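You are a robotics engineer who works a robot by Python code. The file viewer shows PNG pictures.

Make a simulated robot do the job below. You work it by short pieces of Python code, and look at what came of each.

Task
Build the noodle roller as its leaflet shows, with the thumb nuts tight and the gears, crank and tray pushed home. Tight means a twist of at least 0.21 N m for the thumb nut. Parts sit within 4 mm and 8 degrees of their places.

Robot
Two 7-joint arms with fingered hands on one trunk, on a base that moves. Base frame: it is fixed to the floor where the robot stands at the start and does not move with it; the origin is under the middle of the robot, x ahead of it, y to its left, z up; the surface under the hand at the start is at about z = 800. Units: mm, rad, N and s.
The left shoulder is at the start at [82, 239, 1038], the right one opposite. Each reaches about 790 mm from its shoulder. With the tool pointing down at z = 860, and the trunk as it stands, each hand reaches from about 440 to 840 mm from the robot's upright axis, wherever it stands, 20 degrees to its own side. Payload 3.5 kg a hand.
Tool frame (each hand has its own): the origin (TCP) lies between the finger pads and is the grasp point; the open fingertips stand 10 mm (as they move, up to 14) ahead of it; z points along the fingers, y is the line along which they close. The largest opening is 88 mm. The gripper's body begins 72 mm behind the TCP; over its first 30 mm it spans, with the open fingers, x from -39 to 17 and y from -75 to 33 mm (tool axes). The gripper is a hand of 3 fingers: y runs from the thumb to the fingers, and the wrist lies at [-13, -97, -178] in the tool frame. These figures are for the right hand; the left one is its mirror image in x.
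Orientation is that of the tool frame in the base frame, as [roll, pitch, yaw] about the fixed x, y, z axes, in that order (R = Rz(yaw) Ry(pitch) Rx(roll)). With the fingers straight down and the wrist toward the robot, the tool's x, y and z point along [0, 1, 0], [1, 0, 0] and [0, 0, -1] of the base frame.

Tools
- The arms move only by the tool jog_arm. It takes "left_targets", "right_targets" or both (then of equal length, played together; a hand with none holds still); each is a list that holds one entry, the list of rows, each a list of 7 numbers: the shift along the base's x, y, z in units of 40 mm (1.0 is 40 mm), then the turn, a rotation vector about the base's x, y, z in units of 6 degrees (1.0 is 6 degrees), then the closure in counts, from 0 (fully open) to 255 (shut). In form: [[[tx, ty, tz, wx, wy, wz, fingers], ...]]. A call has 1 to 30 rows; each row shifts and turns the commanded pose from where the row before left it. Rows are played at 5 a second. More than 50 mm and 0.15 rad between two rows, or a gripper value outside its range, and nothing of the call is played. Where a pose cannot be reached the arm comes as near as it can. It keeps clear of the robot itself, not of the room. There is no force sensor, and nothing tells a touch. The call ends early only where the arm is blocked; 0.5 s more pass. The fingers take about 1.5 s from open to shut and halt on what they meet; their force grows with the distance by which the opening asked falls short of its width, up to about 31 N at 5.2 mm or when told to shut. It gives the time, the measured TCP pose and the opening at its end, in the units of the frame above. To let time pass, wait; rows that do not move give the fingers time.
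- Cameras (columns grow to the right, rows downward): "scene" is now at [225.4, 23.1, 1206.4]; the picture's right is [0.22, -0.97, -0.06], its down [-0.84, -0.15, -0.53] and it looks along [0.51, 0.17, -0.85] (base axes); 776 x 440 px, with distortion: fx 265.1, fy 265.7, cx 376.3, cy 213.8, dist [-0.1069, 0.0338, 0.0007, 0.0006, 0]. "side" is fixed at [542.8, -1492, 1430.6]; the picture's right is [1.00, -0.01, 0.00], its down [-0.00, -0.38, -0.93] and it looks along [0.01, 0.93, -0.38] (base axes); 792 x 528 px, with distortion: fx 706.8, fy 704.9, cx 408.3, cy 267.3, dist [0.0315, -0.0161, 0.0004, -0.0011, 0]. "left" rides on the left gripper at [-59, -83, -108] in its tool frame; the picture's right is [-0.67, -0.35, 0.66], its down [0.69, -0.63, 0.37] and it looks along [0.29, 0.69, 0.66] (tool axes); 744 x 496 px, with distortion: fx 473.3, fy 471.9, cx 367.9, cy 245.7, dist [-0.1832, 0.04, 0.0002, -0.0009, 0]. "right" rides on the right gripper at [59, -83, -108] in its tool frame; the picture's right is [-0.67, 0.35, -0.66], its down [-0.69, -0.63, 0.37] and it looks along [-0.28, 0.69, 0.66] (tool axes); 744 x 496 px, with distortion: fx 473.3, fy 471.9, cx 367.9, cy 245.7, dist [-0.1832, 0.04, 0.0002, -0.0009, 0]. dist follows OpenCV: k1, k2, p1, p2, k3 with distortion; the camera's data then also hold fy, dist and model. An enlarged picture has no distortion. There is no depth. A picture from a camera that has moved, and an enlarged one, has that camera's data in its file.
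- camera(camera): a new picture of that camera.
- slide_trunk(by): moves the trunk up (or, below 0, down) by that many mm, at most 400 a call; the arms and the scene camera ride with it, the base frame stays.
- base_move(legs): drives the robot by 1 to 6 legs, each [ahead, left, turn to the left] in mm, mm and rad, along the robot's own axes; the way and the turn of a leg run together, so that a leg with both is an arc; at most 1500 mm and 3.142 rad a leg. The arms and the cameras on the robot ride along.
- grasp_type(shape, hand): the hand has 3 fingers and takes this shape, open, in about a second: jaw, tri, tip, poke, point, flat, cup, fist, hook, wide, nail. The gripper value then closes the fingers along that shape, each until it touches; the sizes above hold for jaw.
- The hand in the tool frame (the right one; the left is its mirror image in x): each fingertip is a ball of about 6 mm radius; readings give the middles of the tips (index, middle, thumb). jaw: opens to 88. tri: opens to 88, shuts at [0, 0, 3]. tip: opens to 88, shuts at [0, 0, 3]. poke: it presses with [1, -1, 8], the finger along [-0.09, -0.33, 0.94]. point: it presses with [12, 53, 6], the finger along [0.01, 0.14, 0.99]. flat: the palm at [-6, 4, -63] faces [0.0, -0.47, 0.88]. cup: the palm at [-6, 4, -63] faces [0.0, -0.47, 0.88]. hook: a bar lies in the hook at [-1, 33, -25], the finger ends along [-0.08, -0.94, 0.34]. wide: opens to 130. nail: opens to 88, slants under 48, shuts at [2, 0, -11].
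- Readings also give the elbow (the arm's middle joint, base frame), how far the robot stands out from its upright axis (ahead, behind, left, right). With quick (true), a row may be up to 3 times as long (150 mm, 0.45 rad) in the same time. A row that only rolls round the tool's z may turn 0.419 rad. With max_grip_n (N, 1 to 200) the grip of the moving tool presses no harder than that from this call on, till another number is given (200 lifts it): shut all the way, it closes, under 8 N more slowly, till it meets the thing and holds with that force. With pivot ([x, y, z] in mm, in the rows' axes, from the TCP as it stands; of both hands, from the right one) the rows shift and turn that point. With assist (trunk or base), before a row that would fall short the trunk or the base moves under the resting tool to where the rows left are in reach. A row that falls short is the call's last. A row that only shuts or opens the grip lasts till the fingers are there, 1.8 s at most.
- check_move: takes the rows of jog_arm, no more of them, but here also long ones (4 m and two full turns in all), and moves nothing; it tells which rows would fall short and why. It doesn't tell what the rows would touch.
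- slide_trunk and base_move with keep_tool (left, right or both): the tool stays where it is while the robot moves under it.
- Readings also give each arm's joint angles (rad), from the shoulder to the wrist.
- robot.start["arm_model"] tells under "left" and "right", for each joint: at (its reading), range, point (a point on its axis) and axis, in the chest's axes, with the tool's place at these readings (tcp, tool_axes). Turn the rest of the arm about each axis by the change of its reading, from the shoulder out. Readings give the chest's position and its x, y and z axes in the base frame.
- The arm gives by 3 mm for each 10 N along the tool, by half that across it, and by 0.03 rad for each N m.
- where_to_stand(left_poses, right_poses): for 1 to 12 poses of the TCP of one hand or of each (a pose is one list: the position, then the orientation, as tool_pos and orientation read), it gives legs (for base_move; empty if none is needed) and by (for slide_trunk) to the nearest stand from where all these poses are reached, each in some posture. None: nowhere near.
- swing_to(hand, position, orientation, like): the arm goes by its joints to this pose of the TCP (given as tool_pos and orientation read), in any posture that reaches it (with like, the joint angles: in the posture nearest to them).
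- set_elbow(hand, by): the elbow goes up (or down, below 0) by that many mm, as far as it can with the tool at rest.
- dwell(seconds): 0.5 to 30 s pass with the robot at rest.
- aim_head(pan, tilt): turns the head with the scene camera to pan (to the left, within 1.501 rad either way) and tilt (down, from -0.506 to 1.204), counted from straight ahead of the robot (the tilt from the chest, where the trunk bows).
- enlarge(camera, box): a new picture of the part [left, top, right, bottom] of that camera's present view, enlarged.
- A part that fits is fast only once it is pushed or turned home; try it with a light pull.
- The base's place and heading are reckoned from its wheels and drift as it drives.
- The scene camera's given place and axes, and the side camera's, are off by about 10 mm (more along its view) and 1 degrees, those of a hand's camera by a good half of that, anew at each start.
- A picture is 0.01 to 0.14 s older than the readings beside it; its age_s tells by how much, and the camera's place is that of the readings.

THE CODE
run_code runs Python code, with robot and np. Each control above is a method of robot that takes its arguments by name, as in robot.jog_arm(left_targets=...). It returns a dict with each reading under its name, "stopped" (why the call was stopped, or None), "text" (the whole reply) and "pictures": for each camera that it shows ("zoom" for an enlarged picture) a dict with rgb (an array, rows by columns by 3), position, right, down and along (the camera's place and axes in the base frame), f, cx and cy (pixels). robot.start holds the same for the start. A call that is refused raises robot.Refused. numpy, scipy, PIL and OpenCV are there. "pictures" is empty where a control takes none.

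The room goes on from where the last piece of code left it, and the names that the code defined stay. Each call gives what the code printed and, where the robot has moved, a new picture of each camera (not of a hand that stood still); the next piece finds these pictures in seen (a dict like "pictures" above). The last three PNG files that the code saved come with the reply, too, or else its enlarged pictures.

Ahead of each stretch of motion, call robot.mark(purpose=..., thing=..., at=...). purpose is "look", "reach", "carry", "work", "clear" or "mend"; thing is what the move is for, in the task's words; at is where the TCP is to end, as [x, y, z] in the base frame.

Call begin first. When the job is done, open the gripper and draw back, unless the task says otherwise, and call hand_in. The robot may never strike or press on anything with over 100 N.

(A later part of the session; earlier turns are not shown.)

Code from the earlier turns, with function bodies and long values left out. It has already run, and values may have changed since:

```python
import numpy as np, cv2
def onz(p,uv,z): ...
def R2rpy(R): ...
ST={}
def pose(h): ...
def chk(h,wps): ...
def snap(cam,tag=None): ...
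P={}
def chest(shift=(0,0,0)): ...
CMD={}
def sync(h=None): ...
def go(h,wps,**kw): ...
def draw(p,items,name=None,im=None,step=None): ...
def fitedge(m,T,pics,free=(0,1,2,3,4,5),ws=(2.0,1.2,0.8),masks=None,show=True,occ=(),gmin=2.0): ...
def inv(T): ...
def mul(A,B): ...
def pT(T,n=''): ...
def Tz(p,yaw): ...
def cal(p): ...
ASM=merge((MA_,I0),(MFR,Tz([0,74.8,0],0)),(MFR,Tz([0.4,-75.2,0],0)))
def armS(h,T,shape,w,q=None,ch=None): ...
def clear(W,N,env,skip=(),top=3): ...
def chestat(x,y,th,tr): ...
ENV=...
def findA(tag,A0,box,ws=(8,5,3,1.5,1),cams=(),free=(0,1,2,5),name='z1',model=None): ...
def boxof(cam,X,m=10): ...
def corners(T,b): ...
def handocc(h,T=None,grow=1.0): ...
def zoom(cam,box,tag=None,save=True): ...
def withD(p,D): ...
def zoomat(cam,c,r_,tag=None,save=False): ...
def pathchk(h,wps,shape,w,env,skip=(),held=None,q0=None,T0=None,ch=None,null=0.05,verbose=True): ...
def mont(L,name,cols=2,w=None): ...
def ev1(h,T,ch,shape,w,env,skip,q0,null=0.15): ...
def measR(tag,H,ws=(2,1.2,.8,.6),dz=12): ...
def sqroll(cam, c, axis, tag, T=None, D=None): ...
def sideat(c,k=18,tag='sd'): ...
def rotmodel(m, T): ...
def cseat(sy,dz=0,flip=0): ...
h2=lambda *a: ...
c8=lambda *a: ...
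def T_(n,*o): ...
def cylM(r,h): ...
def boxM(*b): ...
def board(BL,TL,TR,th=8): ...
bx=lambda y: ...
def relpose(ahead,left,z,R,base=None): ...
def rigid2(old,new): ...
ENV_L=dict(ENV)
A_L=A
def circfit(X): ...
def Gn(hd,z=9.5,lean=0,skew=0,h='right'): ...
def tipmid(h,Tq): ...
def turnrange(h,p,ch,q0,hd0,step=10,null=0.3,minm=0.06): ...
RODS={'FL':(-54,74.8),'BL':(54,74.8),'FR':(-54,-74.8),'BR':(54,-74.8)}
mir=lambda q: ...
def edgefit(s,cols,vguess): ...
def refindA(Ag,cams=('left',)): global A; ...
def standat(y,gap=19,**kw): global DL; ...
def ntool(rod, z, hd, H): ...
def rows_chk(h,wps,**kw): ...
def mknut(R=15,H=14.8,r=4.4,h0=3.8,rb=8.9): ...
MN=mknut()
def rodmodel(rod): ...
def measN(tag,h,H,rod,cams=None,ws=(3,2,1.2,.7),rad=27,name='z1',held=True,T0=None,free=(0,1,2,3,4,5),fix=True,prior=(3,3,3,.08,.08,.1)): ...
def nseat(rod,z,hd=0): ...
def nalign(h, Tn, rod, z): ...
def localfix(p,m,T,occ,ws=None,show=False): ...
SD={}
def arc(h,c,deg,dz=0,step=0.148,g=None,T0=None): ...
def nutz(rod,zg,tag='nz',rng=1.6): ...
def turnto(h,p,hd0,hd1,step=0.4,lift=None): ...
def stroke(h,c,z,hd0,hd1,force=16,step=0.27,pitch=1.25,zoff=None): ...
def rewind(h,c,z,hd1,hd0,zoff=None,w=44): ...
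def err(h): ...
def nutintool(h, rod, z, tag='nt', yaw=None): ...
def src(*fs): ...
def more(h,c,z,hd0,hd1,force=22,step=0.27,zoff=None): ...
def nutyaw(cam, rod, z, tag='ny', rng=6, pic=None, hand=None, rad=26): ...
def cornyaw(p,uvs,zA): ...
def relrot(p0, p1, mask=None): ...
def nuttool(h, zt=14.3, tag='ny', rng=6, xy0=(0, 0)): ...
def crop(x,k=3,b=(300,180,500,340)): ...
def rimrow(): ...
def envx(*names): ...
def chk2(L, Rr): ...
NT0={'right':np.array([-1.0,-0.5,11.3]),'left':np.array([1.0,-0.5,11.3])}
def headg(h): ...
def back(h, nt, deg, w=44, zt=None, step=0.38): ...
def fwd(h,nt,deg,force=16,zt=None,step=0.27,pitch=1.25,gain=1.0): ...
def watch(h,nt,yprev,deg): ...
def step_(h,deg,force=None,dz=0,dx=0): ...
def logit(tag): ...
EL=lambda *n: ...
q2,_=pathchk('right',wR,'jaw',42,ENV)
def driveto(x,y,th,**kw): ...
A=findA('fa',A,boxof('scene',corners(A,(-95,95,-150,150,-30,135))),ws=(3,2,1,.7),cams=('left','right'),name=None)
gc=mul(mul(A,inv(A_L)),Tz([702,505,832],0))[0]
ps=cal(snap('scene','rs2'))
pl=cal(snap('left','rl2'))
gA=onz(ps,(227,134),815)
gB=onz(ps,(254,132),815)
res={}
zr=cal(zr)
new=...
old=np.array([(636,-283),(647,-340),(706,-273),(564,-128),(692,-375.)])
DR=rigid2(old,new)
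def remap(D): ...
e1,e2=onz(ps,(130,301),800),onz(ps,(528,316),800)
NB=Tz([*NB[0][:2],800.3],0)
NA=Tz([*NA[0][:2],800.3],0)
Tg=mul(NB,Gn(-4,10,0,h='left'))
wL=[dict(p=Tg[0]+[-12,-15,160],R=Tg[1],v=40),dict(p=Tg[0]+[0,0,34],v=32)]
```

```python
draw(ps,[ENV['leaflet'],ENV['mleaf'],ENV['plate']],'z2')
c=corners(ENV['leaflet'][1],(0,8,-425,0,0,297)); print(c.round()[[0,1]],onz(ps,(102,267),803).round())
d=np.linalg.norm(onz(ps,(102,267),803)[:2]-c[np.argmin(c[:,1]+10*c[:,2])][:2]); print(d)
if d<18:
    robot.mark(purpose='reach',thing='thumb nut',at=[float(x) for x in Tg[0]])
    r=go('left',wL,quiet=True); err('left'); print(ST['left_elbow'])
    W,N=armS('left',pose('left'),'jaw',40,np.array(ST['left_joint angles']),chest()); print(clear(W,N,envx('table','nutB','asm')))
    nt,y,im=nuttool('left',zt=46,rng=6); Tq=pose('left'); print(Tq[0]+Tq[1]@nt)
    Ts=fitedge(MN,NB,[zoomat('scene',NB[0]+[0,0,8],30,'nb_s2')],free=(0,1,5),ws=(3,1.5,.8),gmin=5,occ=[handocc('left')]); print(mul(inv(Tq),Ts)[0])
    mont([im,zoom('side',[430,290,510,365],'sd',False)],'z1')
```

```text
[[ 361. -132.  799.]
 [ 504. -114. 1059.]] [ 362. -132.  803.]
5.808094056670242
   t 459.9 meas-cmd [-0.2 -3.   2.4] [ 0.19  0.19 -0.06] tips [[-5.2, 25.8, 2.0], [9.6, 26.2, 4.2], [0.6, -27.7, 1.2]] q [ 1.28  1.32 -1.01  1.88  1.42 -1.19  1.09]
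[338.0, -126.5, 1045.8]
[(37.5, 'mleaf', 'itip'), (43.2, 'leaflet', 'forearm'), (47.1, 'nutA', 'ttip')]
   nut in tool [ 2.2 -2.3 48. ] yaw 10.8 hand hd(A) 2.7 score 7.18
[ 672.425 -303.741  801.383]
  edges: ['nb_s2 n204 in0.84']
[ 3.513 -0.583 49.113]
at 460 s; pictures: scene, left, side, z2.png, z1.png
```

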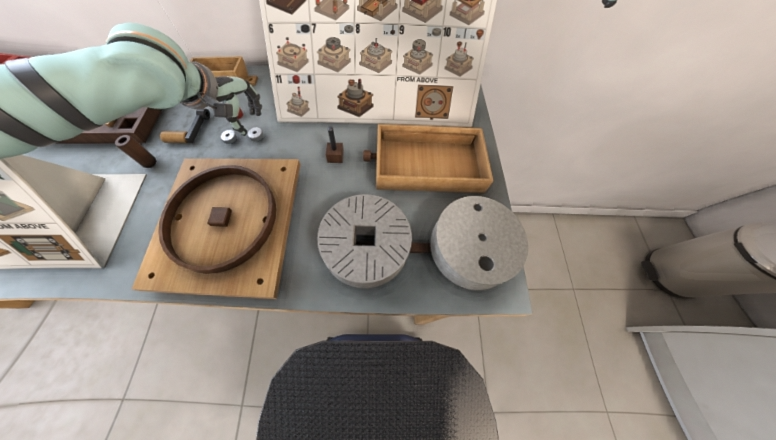

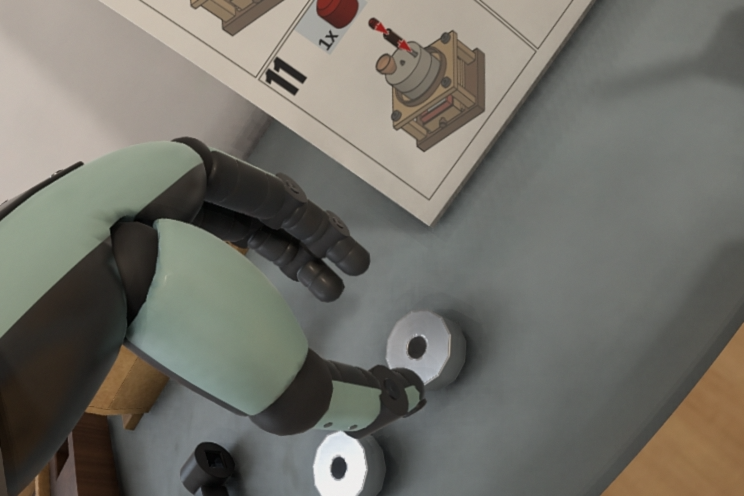

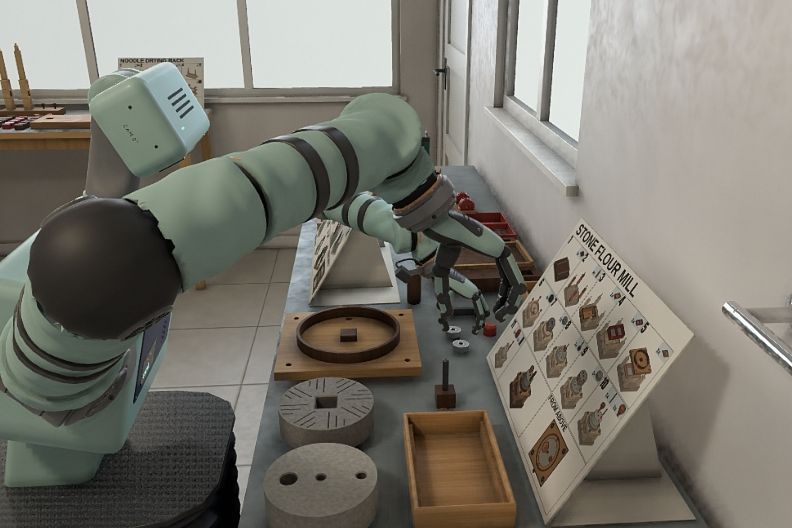

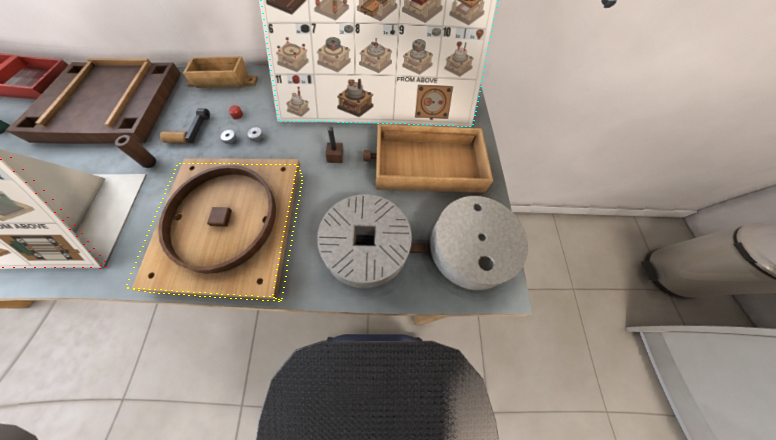

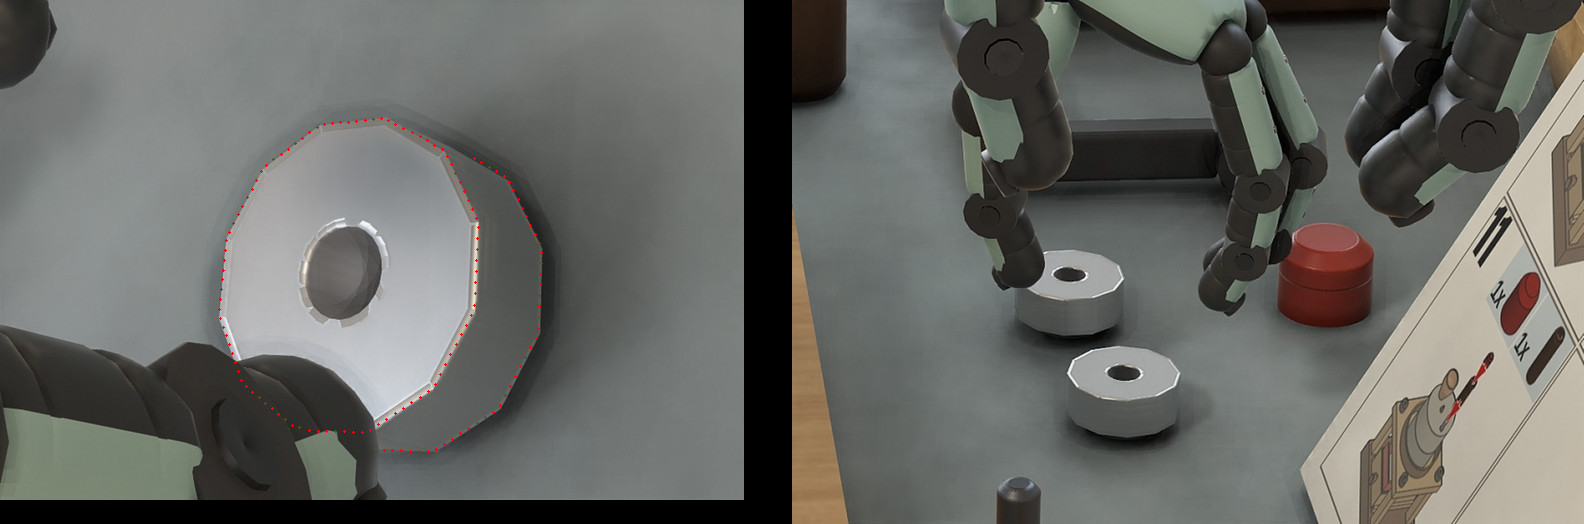

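```python
Tq=pose('left'); pg=CMD['left'][0]+Tq[1]@np.array([1.6,-1.0,35.5])
r=go('left',[dict(p=pg+[0,0,10],v=26),dict(p=pg,v=10)],quiet=True); err('left')
nt,y,im=nuttool('left',zt=13,rng=4); mont([im,zoom('side',[435,320,490,360],'sd',False)],'z1')
```

```text
t 460.8 meas-cmd [-2.  -2.9  1.6] [ 0.19  0.19 -0.06] tips [[-5.2, 25.8, 2.0], [9.6, 26.2, 4.2], [0.6, -27.7, 1.2]] q [ 1.2   1.29 -1.02  1.86  1.32 -1.12  1.09]
   nut in tool [ 0.4 -0.3 12.3] yaw 10.8 hand hd(A) 2.7 score 8.53
at 461 s; pictures: scene, left, side, z1.png
```

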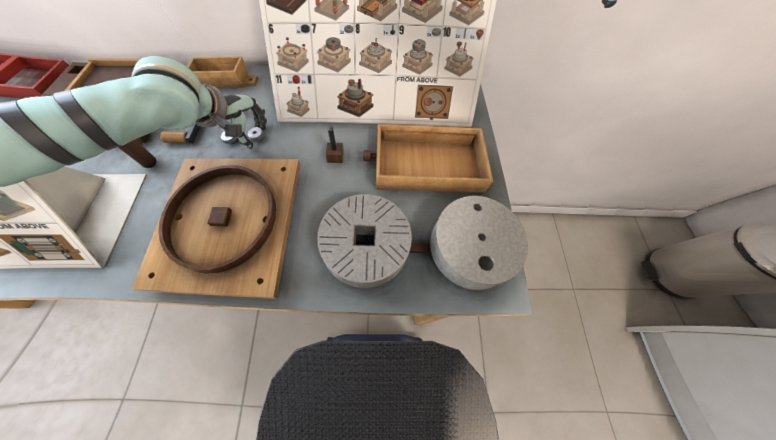

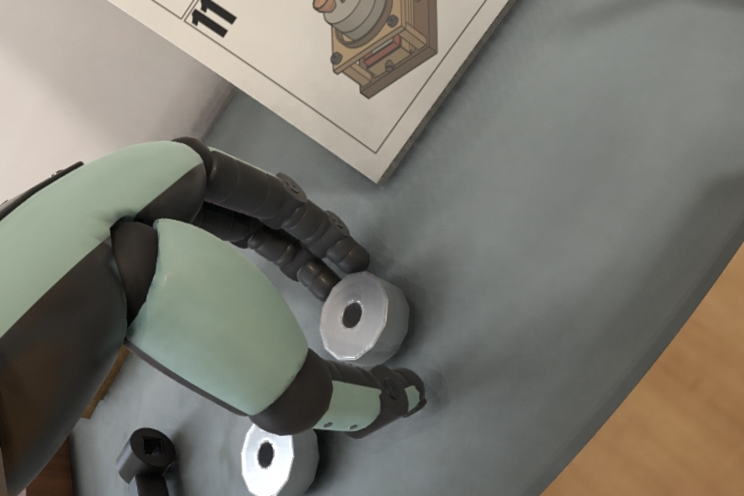

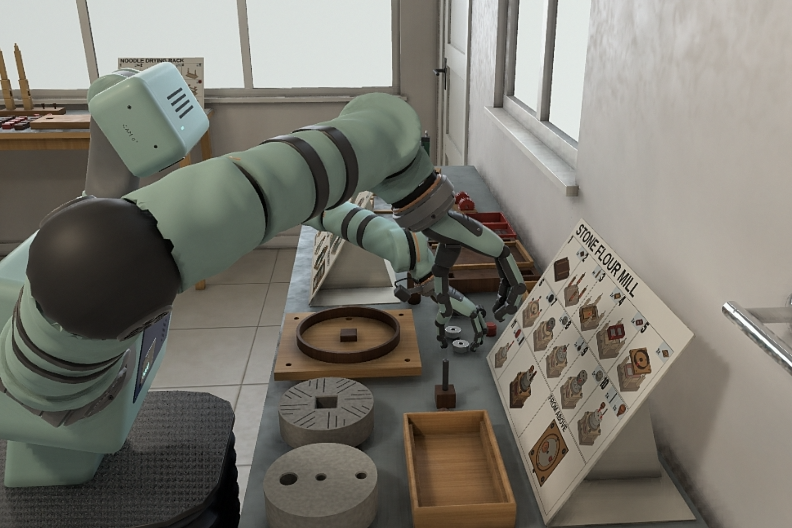

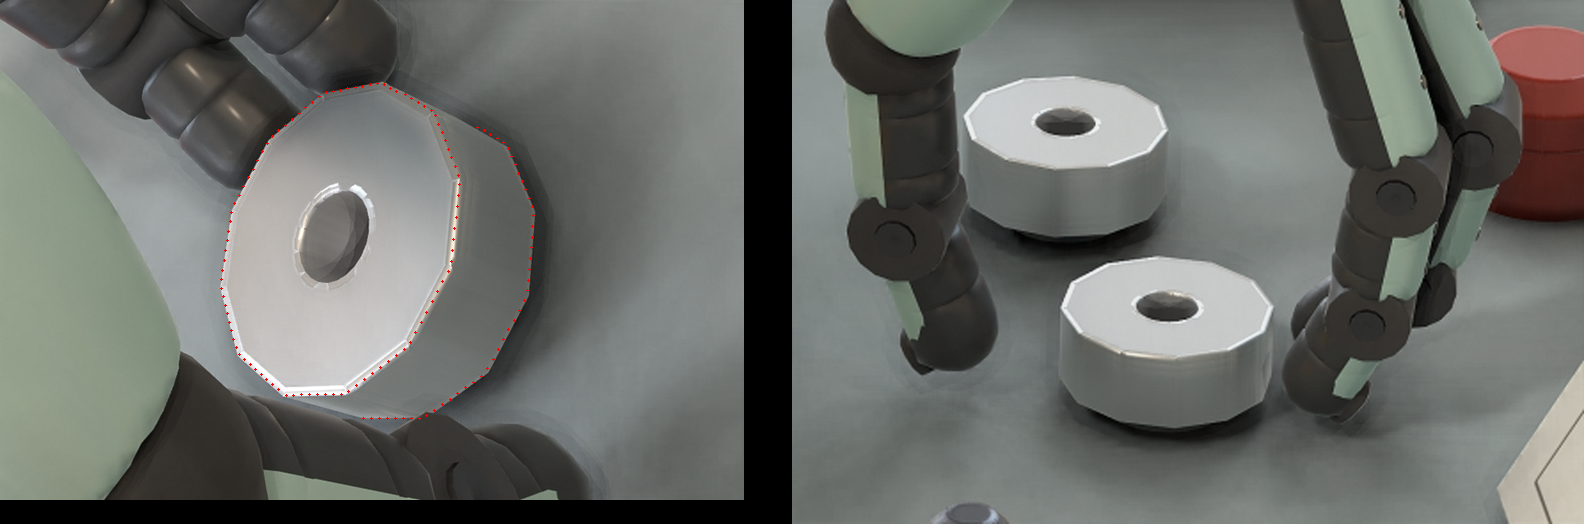

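```python
NT0['left']=np.array([1.0,-3.0,12.0])
r=go('left',[dict(p=pg+Tq[1]@np.array([0,2.3,0]),v=10),dict(g=255,gnow=True)],max_grip_n=16,quiet=True)
robot.mark(purpose='carry',thing='thumb nut',at=[float(x) for x in nseat('BL',132)[0]])
b=ST['robot x, y, heading']; TL=relpose(570,200,1112,CMD['left'][1])
wL=[dict(d=[0,0,12],v=12),dict(d=[-5,0,60],v=30),dict(p=TL[0],v=42)]
r=go('left',wL,quiet=True); err('left'); print(ST['left_elbow'])
nt,y,im=nuttool('left',zt=12,rng=4,xy0=(1,-2)); ntL,yL=nt,y; mont([im],'z1')
W,N=armS('left',pose('left'),'jaw',30,np.array(ST['left_joint angles']),chest()); ah=(W[:,0]-b[0])*np.cos(b[2])+(W[:,1]-b[1])*np.sin(b[2]); m=(ah>300)&(ah<480); print('lowest',(W[m,2]-W[m,3]).min().round())
qr=np.array(ST['right_joint angles'])
for yo in(-500,-440):
    ch=chestat(bx(yo)-12,yo,.078,16)
    for hd in(0,20,35): print(yo,hd,ev1('right',mul(Tz([636,-283,801],0),Gn(hd,10,0)),ch,'jaw',42,EL('nutA','nutB'),(),qr))
```

```text
t 464.9 meas-cmd [ 1.9 -0.9  1.9] [ 0.19  0.31 -0.06] tips [[-5.4, 16.2, 2.7], [9.8, 15.9, 3.8], [0.2, -17.6, 1.9]] q [ 1.92  1.28 -0.96  1.71  2.09 -1.83  1.26]
[369.7, -168.8, 1163.9]
   nut in tool [ 0.7 -2.9 12.5] yaw 15.0 hand hd(A) 2.7 score 4.73
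lowest 1110.0
-500 0 m0.37 ez1095 redcap:middle:17 plate:thumb:48
-500 20 m0.49 ez1105 redcap:middle:12 crank:index:48
-500 35 m0.56 ez1105 redcap:middle:15 crank:index:41
-440 0 m0.59 ez1125 redcap:middle:17 plate:thumb:48
-440 20 m0.66 ez1127 redcap:middle:12 crank:index:48
-440 35 m0.67 ez1124 redcap:middle:15 crank:index:41
at 465 s; pictures: scene, left, side, z1.png
```

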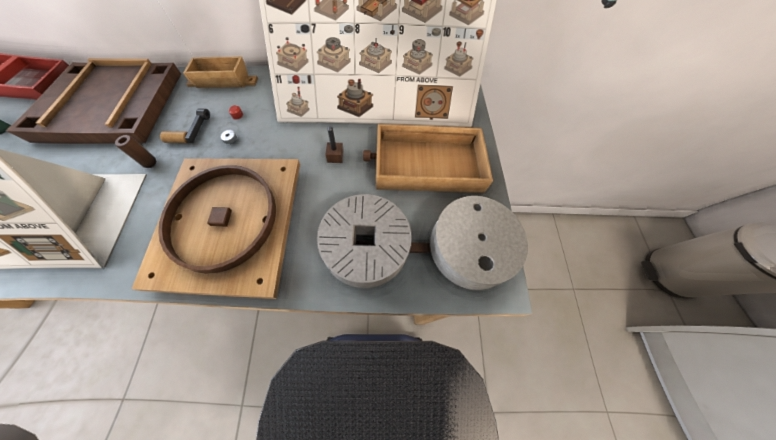

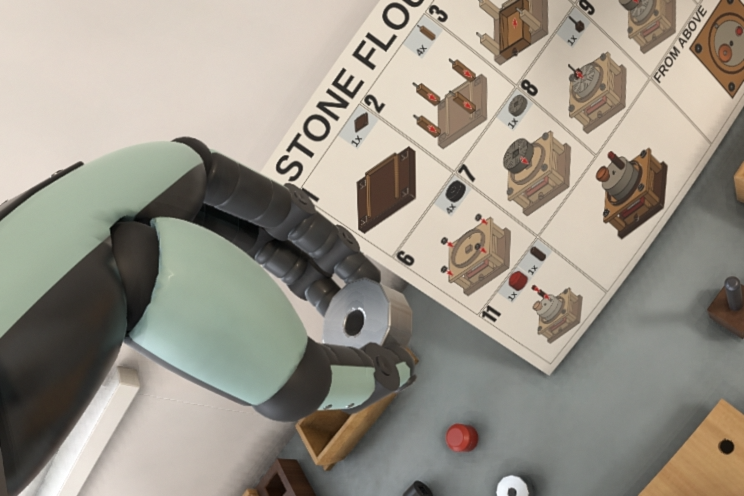

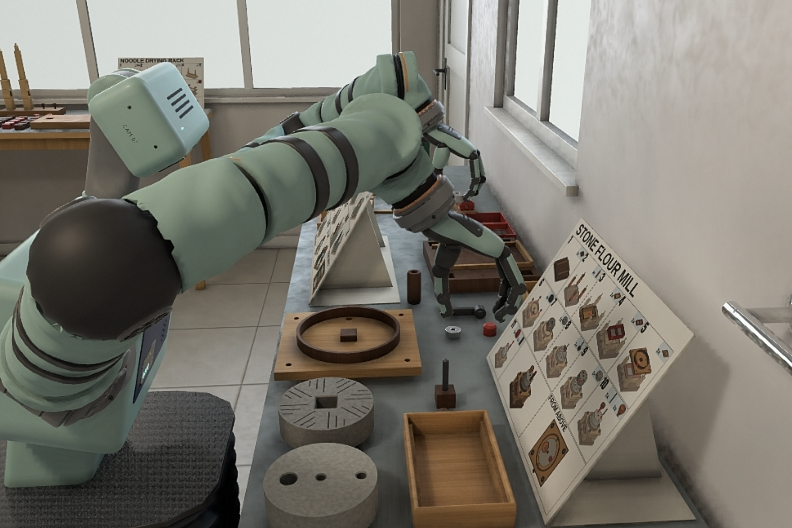

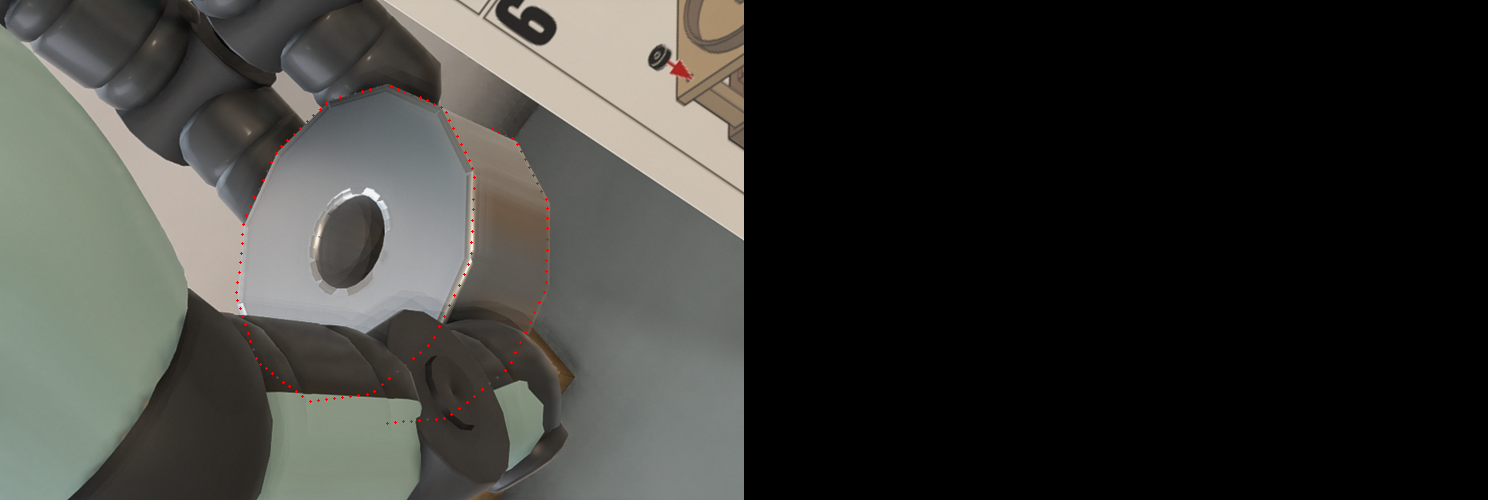

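```python
def standD(D,y,gap,**kw):
    t=mul(D,Tz([205.6+(1010-y)*.078-218-gap,y,0],np.degrees(.078))); return driveto(t[0][0],t[0][1],R2rpy(t[1])[2],**kw)
robot.mark(purpose='reach',thing='thumb nut',at=[float(x) for x in NA[0]+[0,0,12]])
standD(DR,-410,34)
pz=zoomat('scene',NA[0]+[0,0,8],45,'nA_s'); NA2=fitedge(MN,NA,[pz],free=(0,1,5),ws=(9,6,3,1.5,.8),gmin=5); pT(NA2,'nutA'); draw(pz,[(MN,NA2)],'z1')
```

```text
left p [ 629.4 -128.  1113.4] y [ 0.997 -0.077 -0.003] z [-0.003 -0.001 -1.   ] w 22.2 q [ 1.91  1.28 -0.96  1.71  2.09 -1.83  1.26] elb [ 342.   65. 1167.]
right p [ 643.3 -548.9 1113.4] y [ 0.998  0.061 -0.003] z [-0.002 -0.003 -1.   ] w 39.6 q [ 2.67  1.41 -1.9   1.93 -1.9   1.54 -2.51] elb [ 388. -809. 1260.]
t 467.1 base [95.0, -413.7, 0.144] chest [146.7, -404.4, 1058.5]
  edges: ['nA_s n174 in0.90']
nutA [ 658.4 -246.1  800.3] rpy deg [ 0.   0.  -5.3]
at 467 s; pictures: scene, right, left, side, z1.png
```

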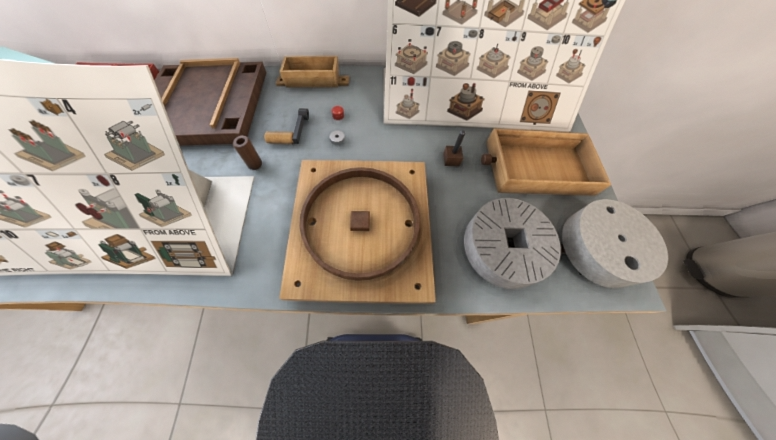

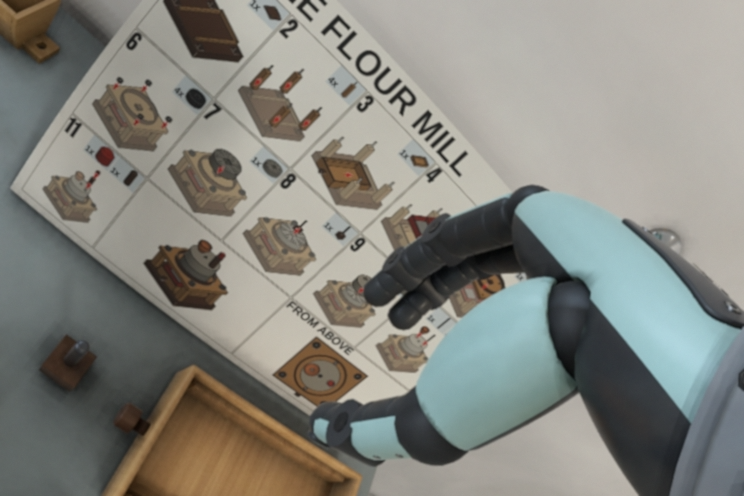

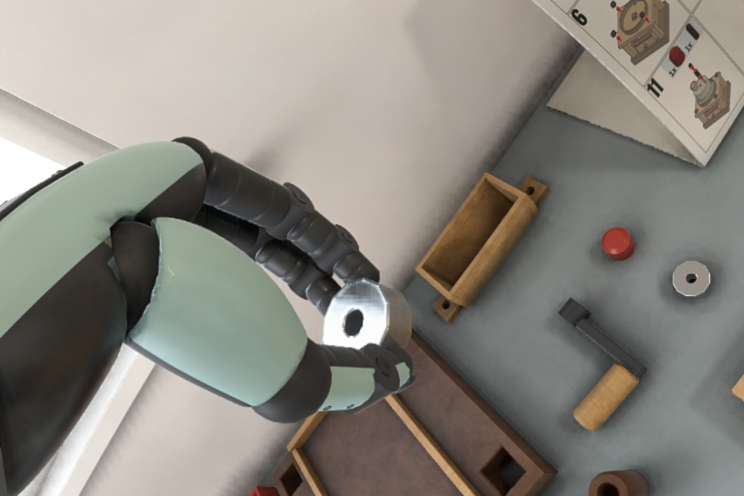

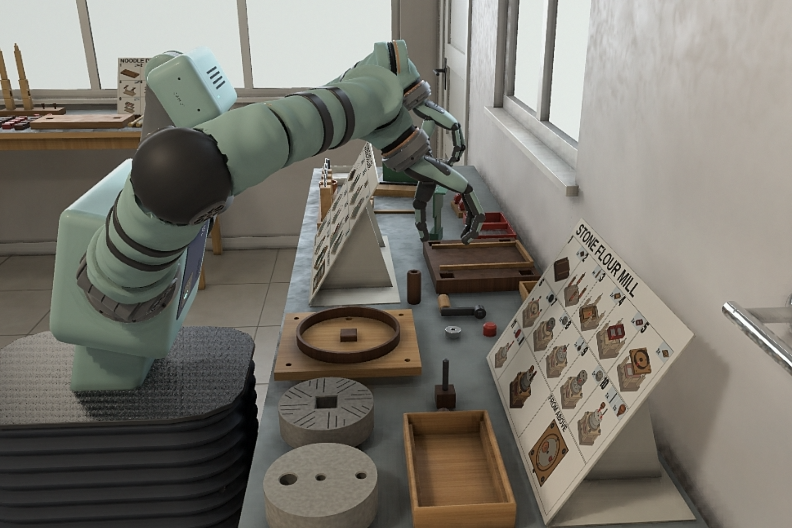

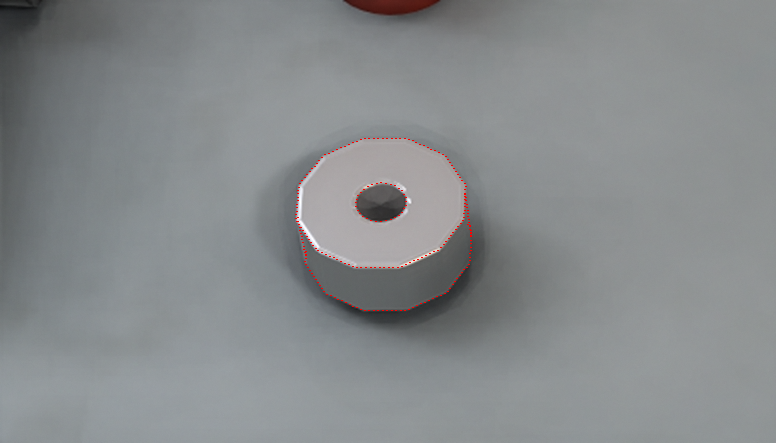

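```python
cc=mul(DR,Tz([660,-175,812],0))[0]; hc=mul(DR,Tz([816,-195,825],0))[0]
for cam in('left','scene'):
    zoomat(cam,cc,55,'ck_'+cam); zoomat(cam,hc,95,'hp_'+cam)
zoom('side',[430,285,500,330],'ck_side',False); snap('left','ck_lf'); snap('scene','ck_sf'); NA467=NA2; DR467=DR
mont([P[k] for k in('ck_left','ck_scene','hp_left','hp_scene')],'z2')
zoom('scene',[0,170,230,280],'lf3',False); mont([P['lf3'],P['ck_side']],'z3')
sync('right'); Tg=mul(Tz(NA2[0],0),Gn(-8,10,0))
wR=[dict(p=Tg[0]+[-15,-90,170],R=Tg[1],v=45),dict(p=Tg[0]+[-3,-8,70],v=40),dict(p=Tg[0]+[0,0,34],v=20)]
pathchk('right',wR+[dict(p=Tg[0])],'jaw',40,envx('table','nutA','nutB','asm')); r=chk2([dict(d=[0,0,0])],wR)
if 'every row' in r['text']:
    r=go('right',wR,quiet=True); err('right'); nt,y,im=nuttool('right',zt=46,rng=6); Tq=pose('right'); print(Tq[0]+Tq[1]@nt, mul(inv(Tq),NA2)[0])
    mont([im,zoom('side',[425,300,500,350],'sd',False)],'z1')
```

```text
wp 0 [ 644. -335.  983.] (122.5, 'mleaf', 'mtip')  m 0.34 e 0 [ 2.35  0.67 -1.75  1.69 -2.15  1.62 -1.83] [ 496. -608. 1233.]
  wp 1 [ 656. -253.  883.] (64.4, 'redcap', 'itip')  m 0.63 e 0 [ 2.21  0.32 -1.82  1.37 -2.18  1.49 -1.71] [ 505. -515. 1166.]
  wp 2 [ 659. -245.  847.] (33.5, 'redcap', 'itip')  m 0.66 e 0 [ 2.15  0.26 -1.86  1.3  -2.2   1.44 -1.67] [ 506. -501. 1142.]
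  wp 3 [ 659. -245.  813.] (19.5, 'redcap', 'index')  m 0.62 e 0 [ 2.09  0.22 -1.89  1.28 -2.23  1.4  -1.62] [ 508. -495. 1121.]
every row is in reach
left fingertips at the last pose, as now bent (base frame): [[645.0, -135.0, 1110.0], [646.0, -121.0, 1109.0], [611.0, -128.0, 1111.0]]
right fingertips at the last pose, as now bent (base frame): [[686.0, -246.0, 843.0], [684.0, -261.0, 843.0], [632.0, -243.0, 844.0]]
   t 470.5 meas-cmd [ 0.2 -1.4 -0.3] [-0.2  -0.18 -0.12] tips [[5.1, 27.2, 3.8], [-10.0, 27.1, 3.4], [-0.3, -27.0, 3.0]] q [ 2.18  0.26 -1.89  1.33 -2.17  1.42 -1.65]
   nut in tool [ 3.6  0.7 43.3] yaw 2.7 hand hd(A) -0.9 score 8.67
[ 660.127 -243.136  803.419] [ 0.45  -0.593 46.397]
at 471 s; pictures: scene, right, side, z2.png, z3.png, z1.png
```

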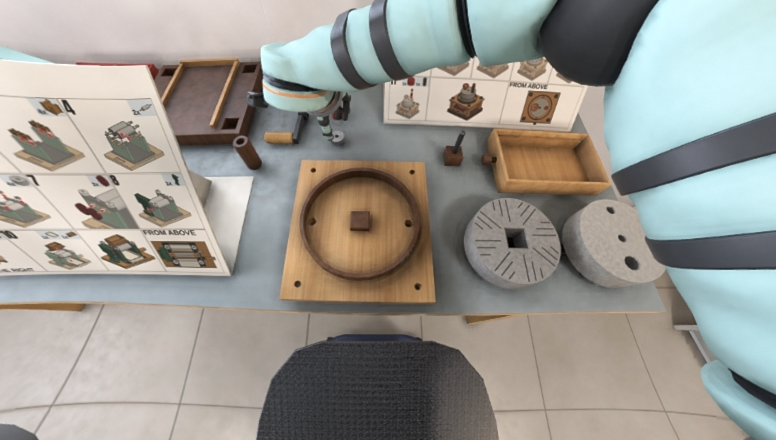

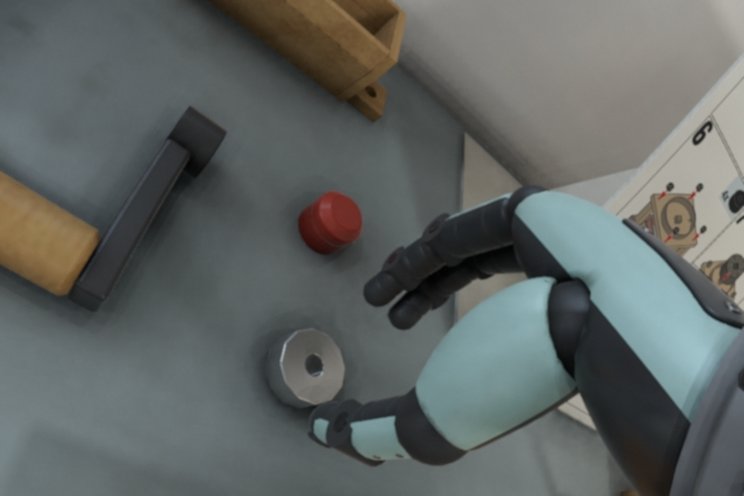

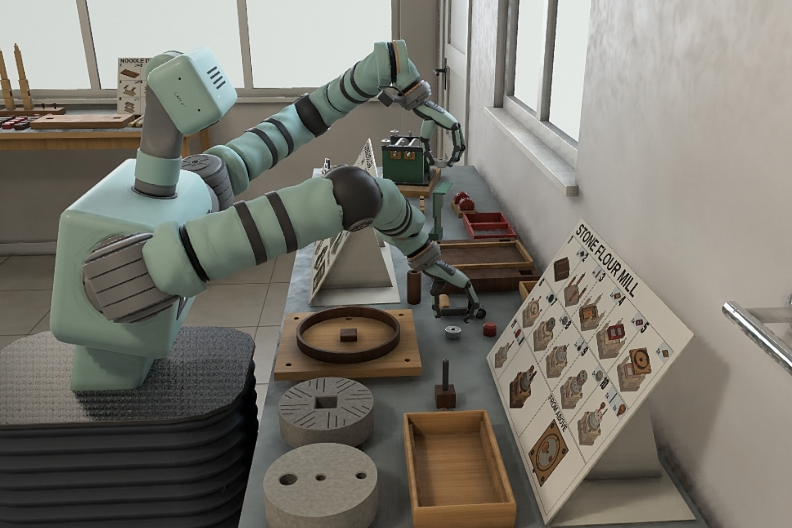

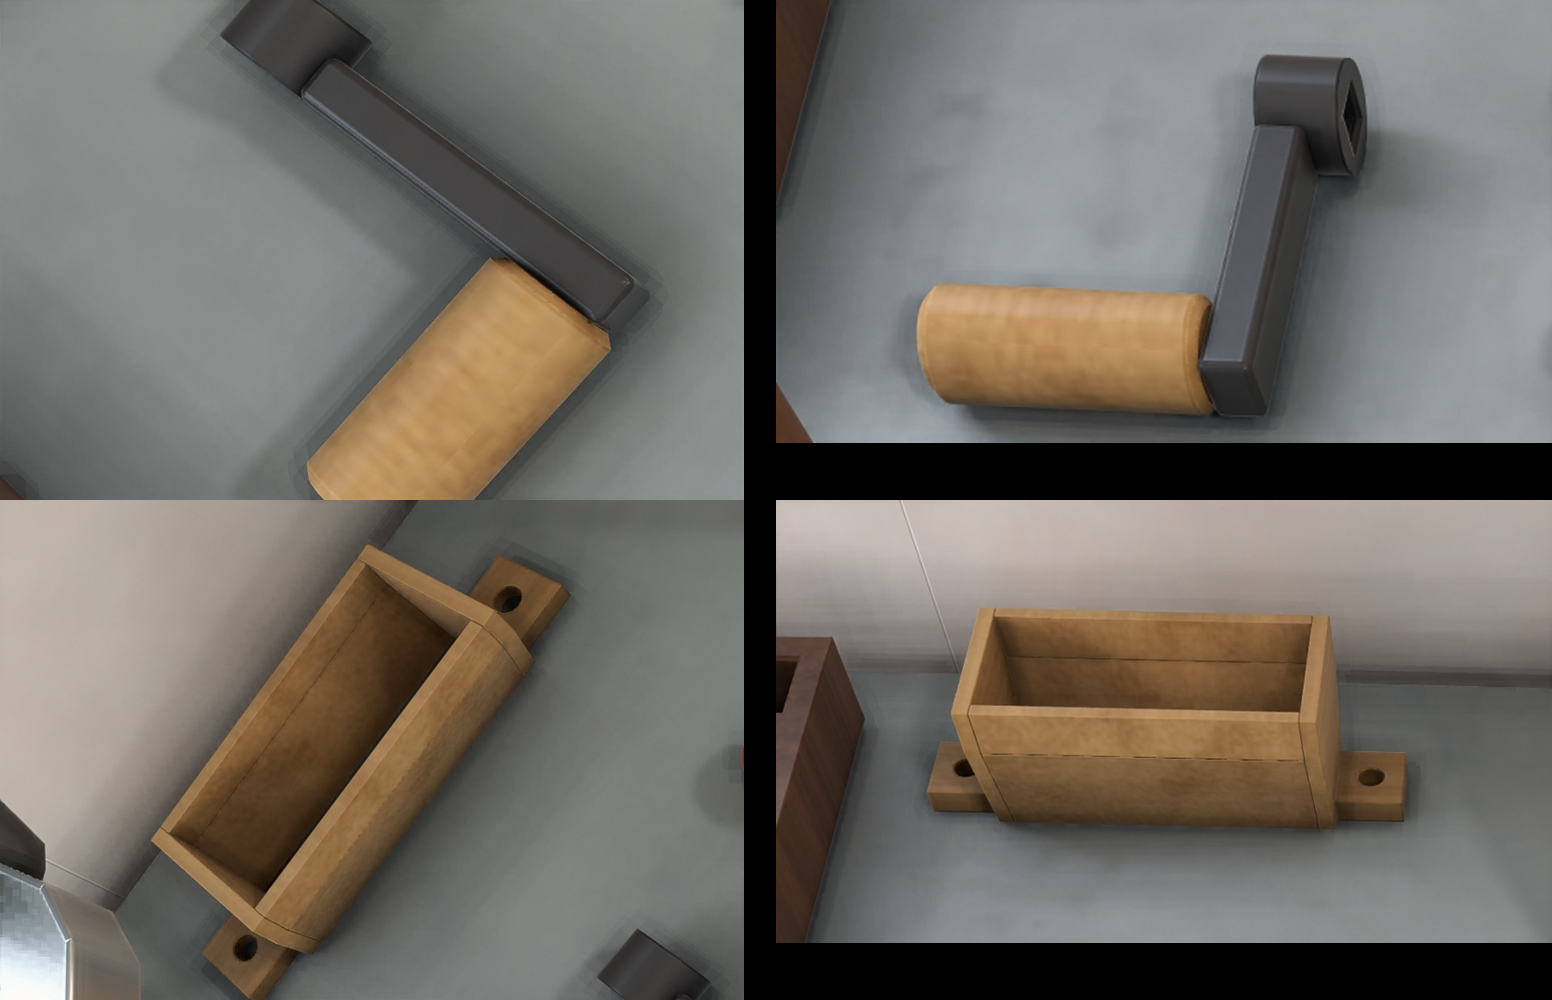

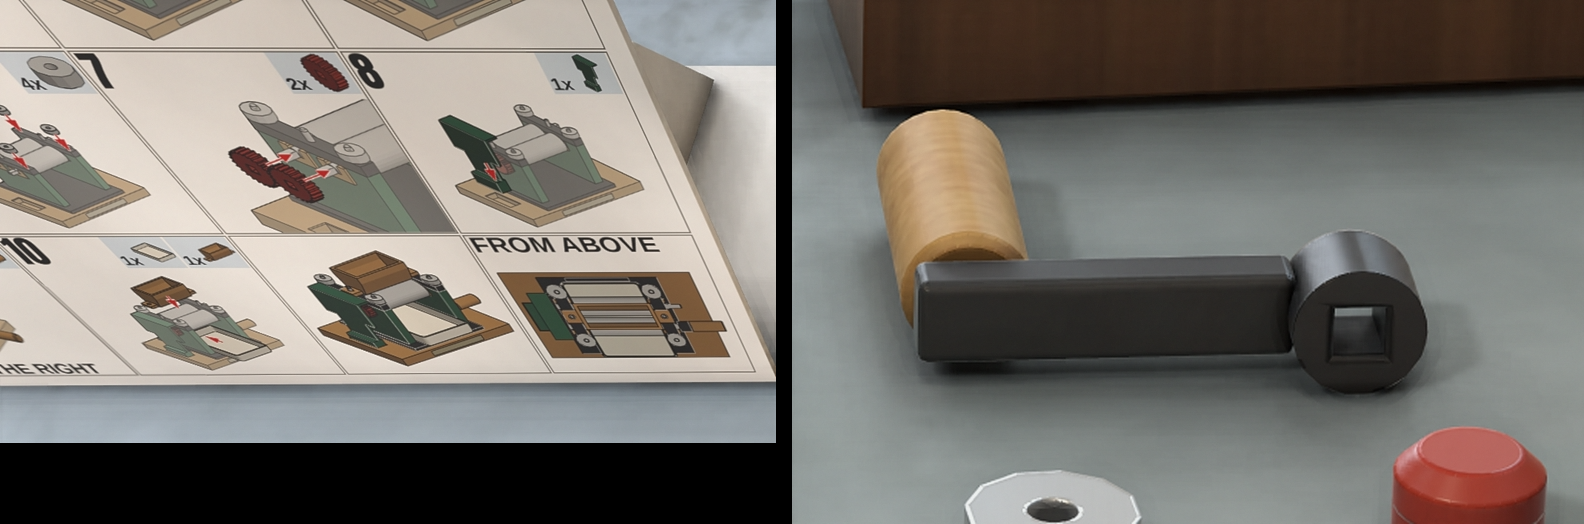

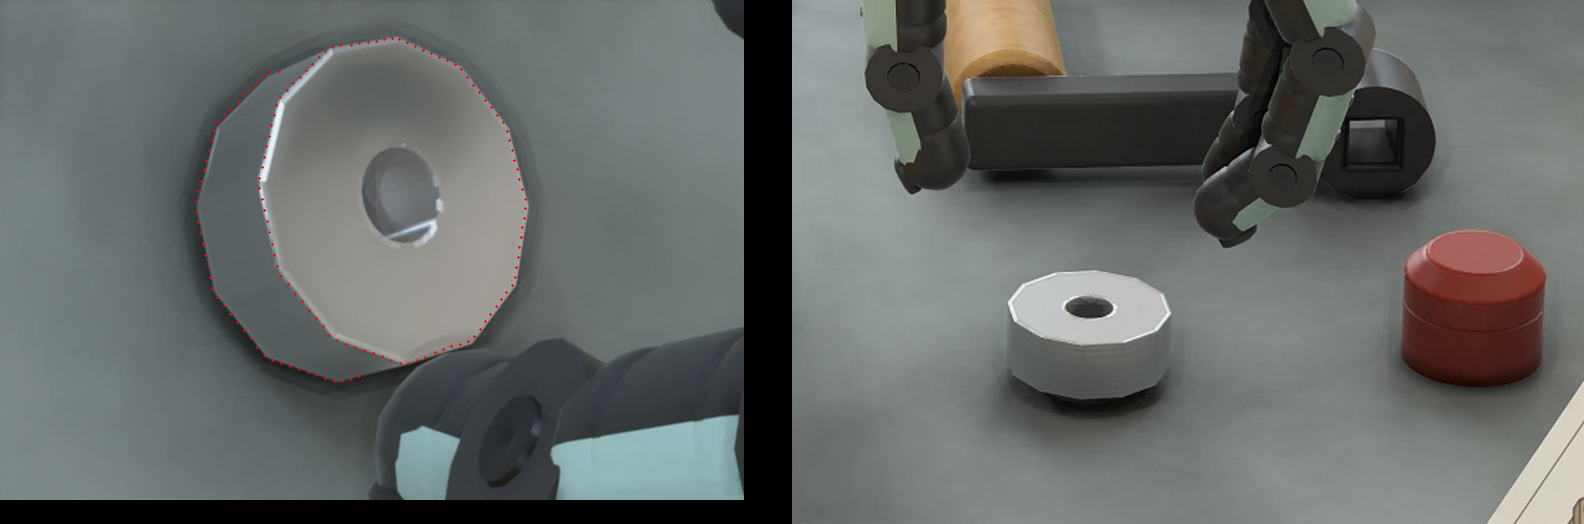

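```python
zoom('right',[0,90,260,330],'ck_right',False); snap('right','ck_rf')
Tq=pose('right'); pg=CMD['right'][0]+Tq[1]@np.array([3.3,1.3,33.3])
r=go('right',[dict(p=pg+[0,0,9],v=26),dict(p=pg,v=10)],quiet=True)
nt,y,im=nuttool('right',zt=12,rng=4); sd=zoom('side',[428,308,482,346],'sd',False)
if abs(nt[0]+.5)<2.5 and abs(nt[1]+1)<2.5 and 9<nt[2]<13:
    r=go('right',[dict(g=255,gnow=True)],max_grip_n=16,quiet=True)
    robot.mark(purpose='carry',thing='thumb nut',at=[float(x) for x in nseat('BR',132)[0]])
    TR=relpose(540,-200,1112,CMD['right'][1])
    r=go('right',[dict(d=[0,0,12],v=12),dict(d=[-4,-8,60],v=30),dict(p=TR[0],v=45)],quiet=True); err('right')
    nt,y,im2=nuttool('right',zt=12,rng=4); ntR,yR=nt,y; mont([im,sd,im2],'z1')
    b=ST['robot x, y, heading']; W,N=armS('right',pose('right'),'jaw',30,np.array(ST['right_joint angles']),chest()); ah=(W[:,0]-b[0])*np.cos(b[2])+(W[:,1]-b[1])*np.sin(b[2]); m=(ah>300)&(ah<480); print('lowest',(W[m,2]-W[m,3]).min().round())
else: mont([im,sd],'z1')
```

```text
nut in tool [ 0.5 -1.6 11.1] yaw 2.4 hand hd(A) -1.0 score 8.03
   t 476.0 meas-cmd [-0.1 -2.7  2.4] [-0.18 -0.07 -0.12] tips [[4.8, 15.7, 2.8], [-9.4, 17.5, 2.4], [-0.6, -17.0, 1.4]] q [ 2.7   1.29 -1.96  1.86 -1.95  1.61 -2.33]
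   nut in tool [-1.   0.7 11.4] yaw 1.8 hand hd(A) -1.0 score 4.68
lowest 1205.0
at 476 s; pictures: scene, right, side, z1.png
```

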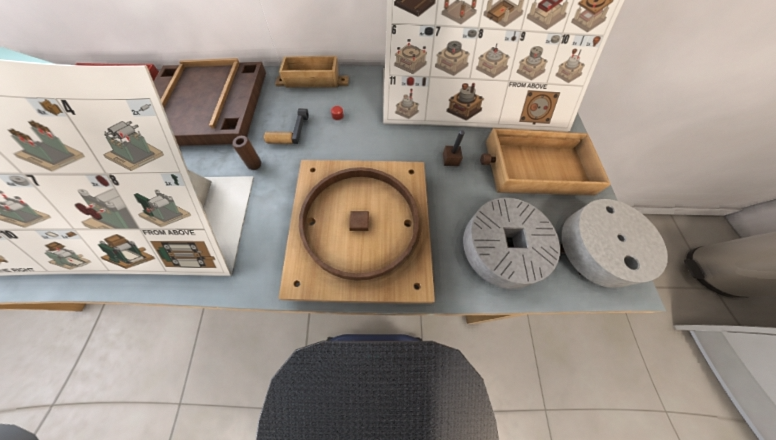

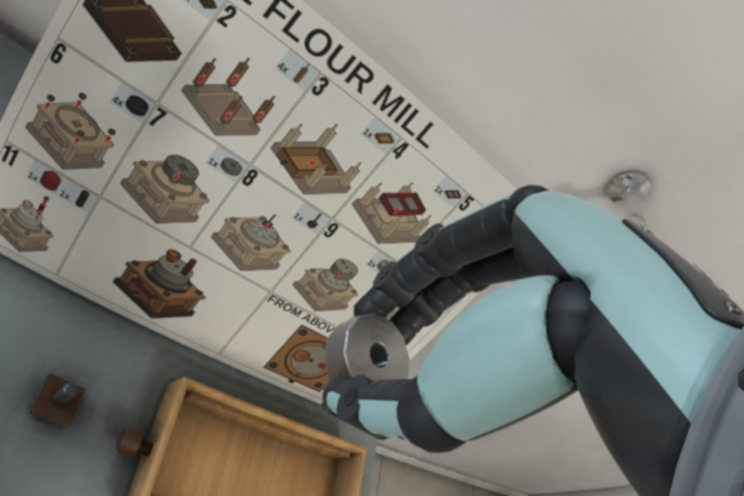

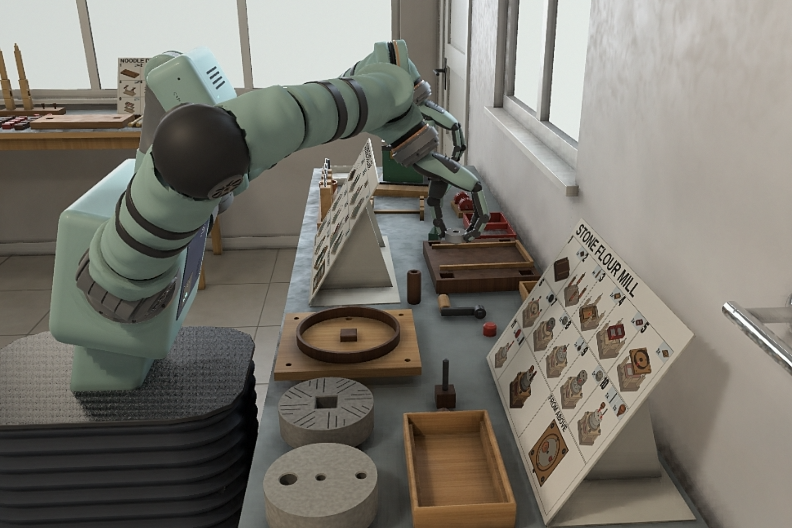

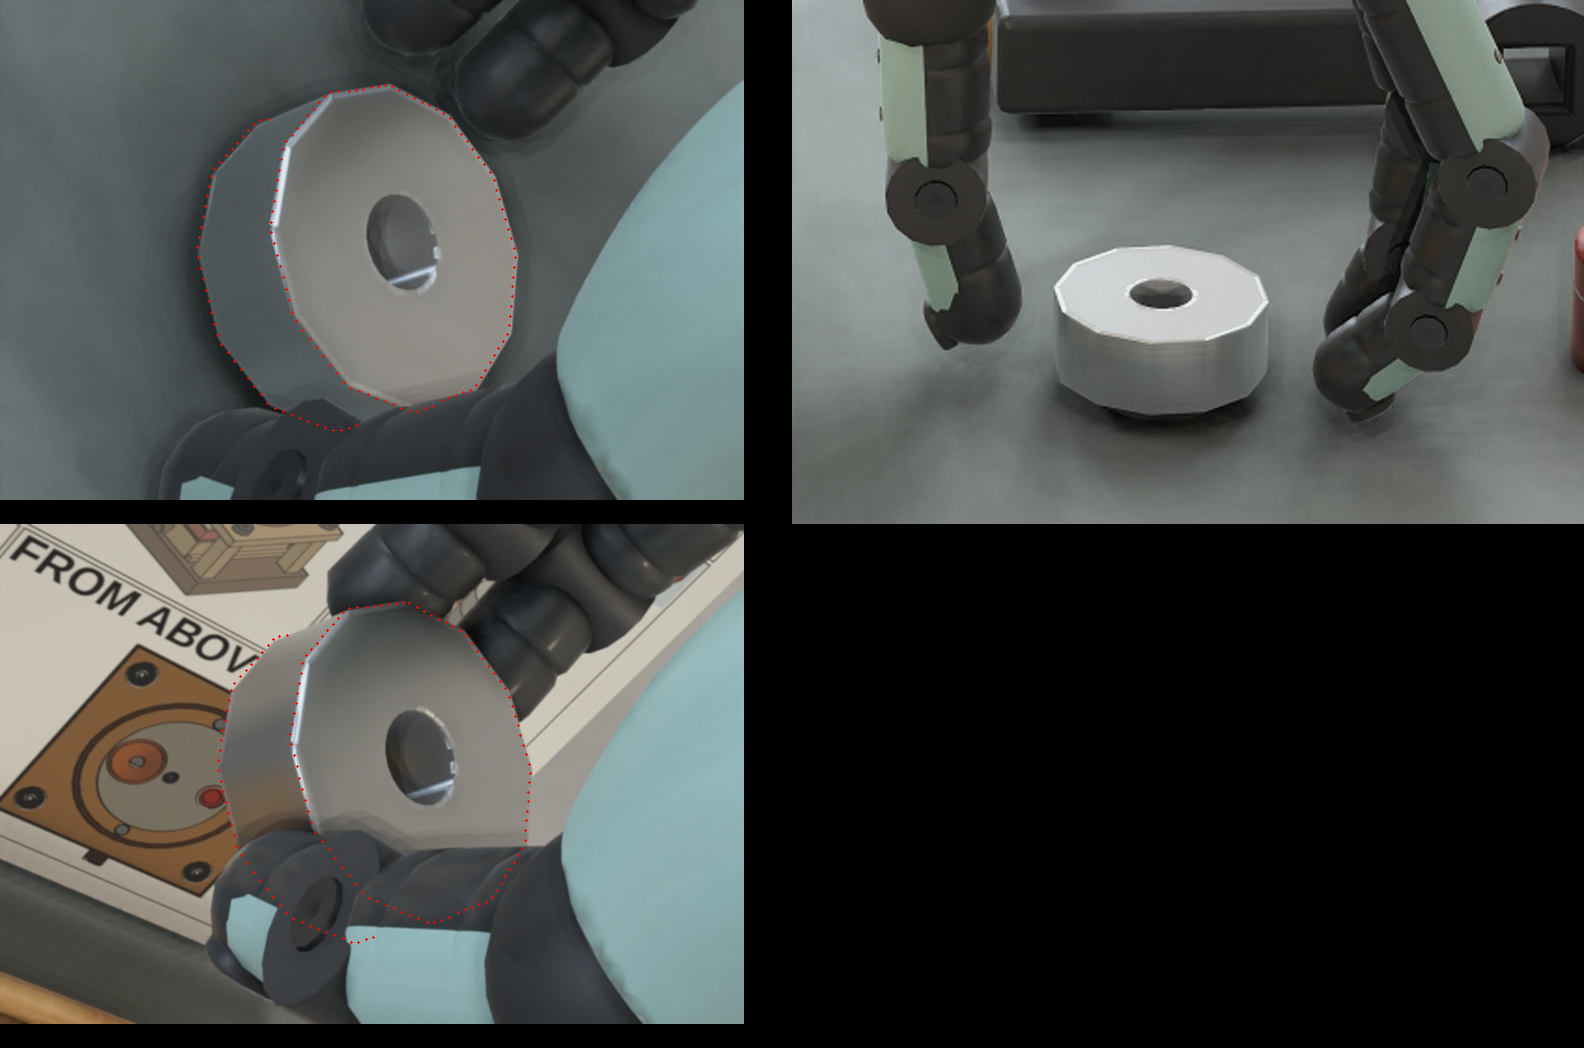

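```python
ENV.pop('nutA');ENV.pop('nutB');ENV_L.pop('nutA');ENV_L.pop('nutB')
qL=np.array(ST['left_joint angles']); qr=np.array([2.31,1.4,-1.86,2.27,-2.05,1.02,-2.37])
def rodL(rod): a,b=RODS[rod]; return A_L[0]+A_L[1]@np.array([a,b,128.])
for yo in(740,800,860):
    for gap in(15,35):
        ch=chestat(205.6+(1010-yo)*.078-218-gap,yo,.078,16)
        print(yo,gap,'L',turnrange('left',rodL('BL'),ch,qL,-10,step=8,minm=.1),'R',turnrange('right',rodL('BR'),ch,qr,380,step=8,minm=.1))
```

```text
740 15 L [-122, 78] R [244, 396]
740 35 L [-106, 78] R [252, 396]
800 15 L [-114, 70] R [220, 396]
800 35 L [-98, 78] R [236, 388]
860 15 L [-98, 62] R [212, 388]
860 35 L [-90, 54] R [228, 388]
at 476 s; pictures: none, as the robot has not moved
```

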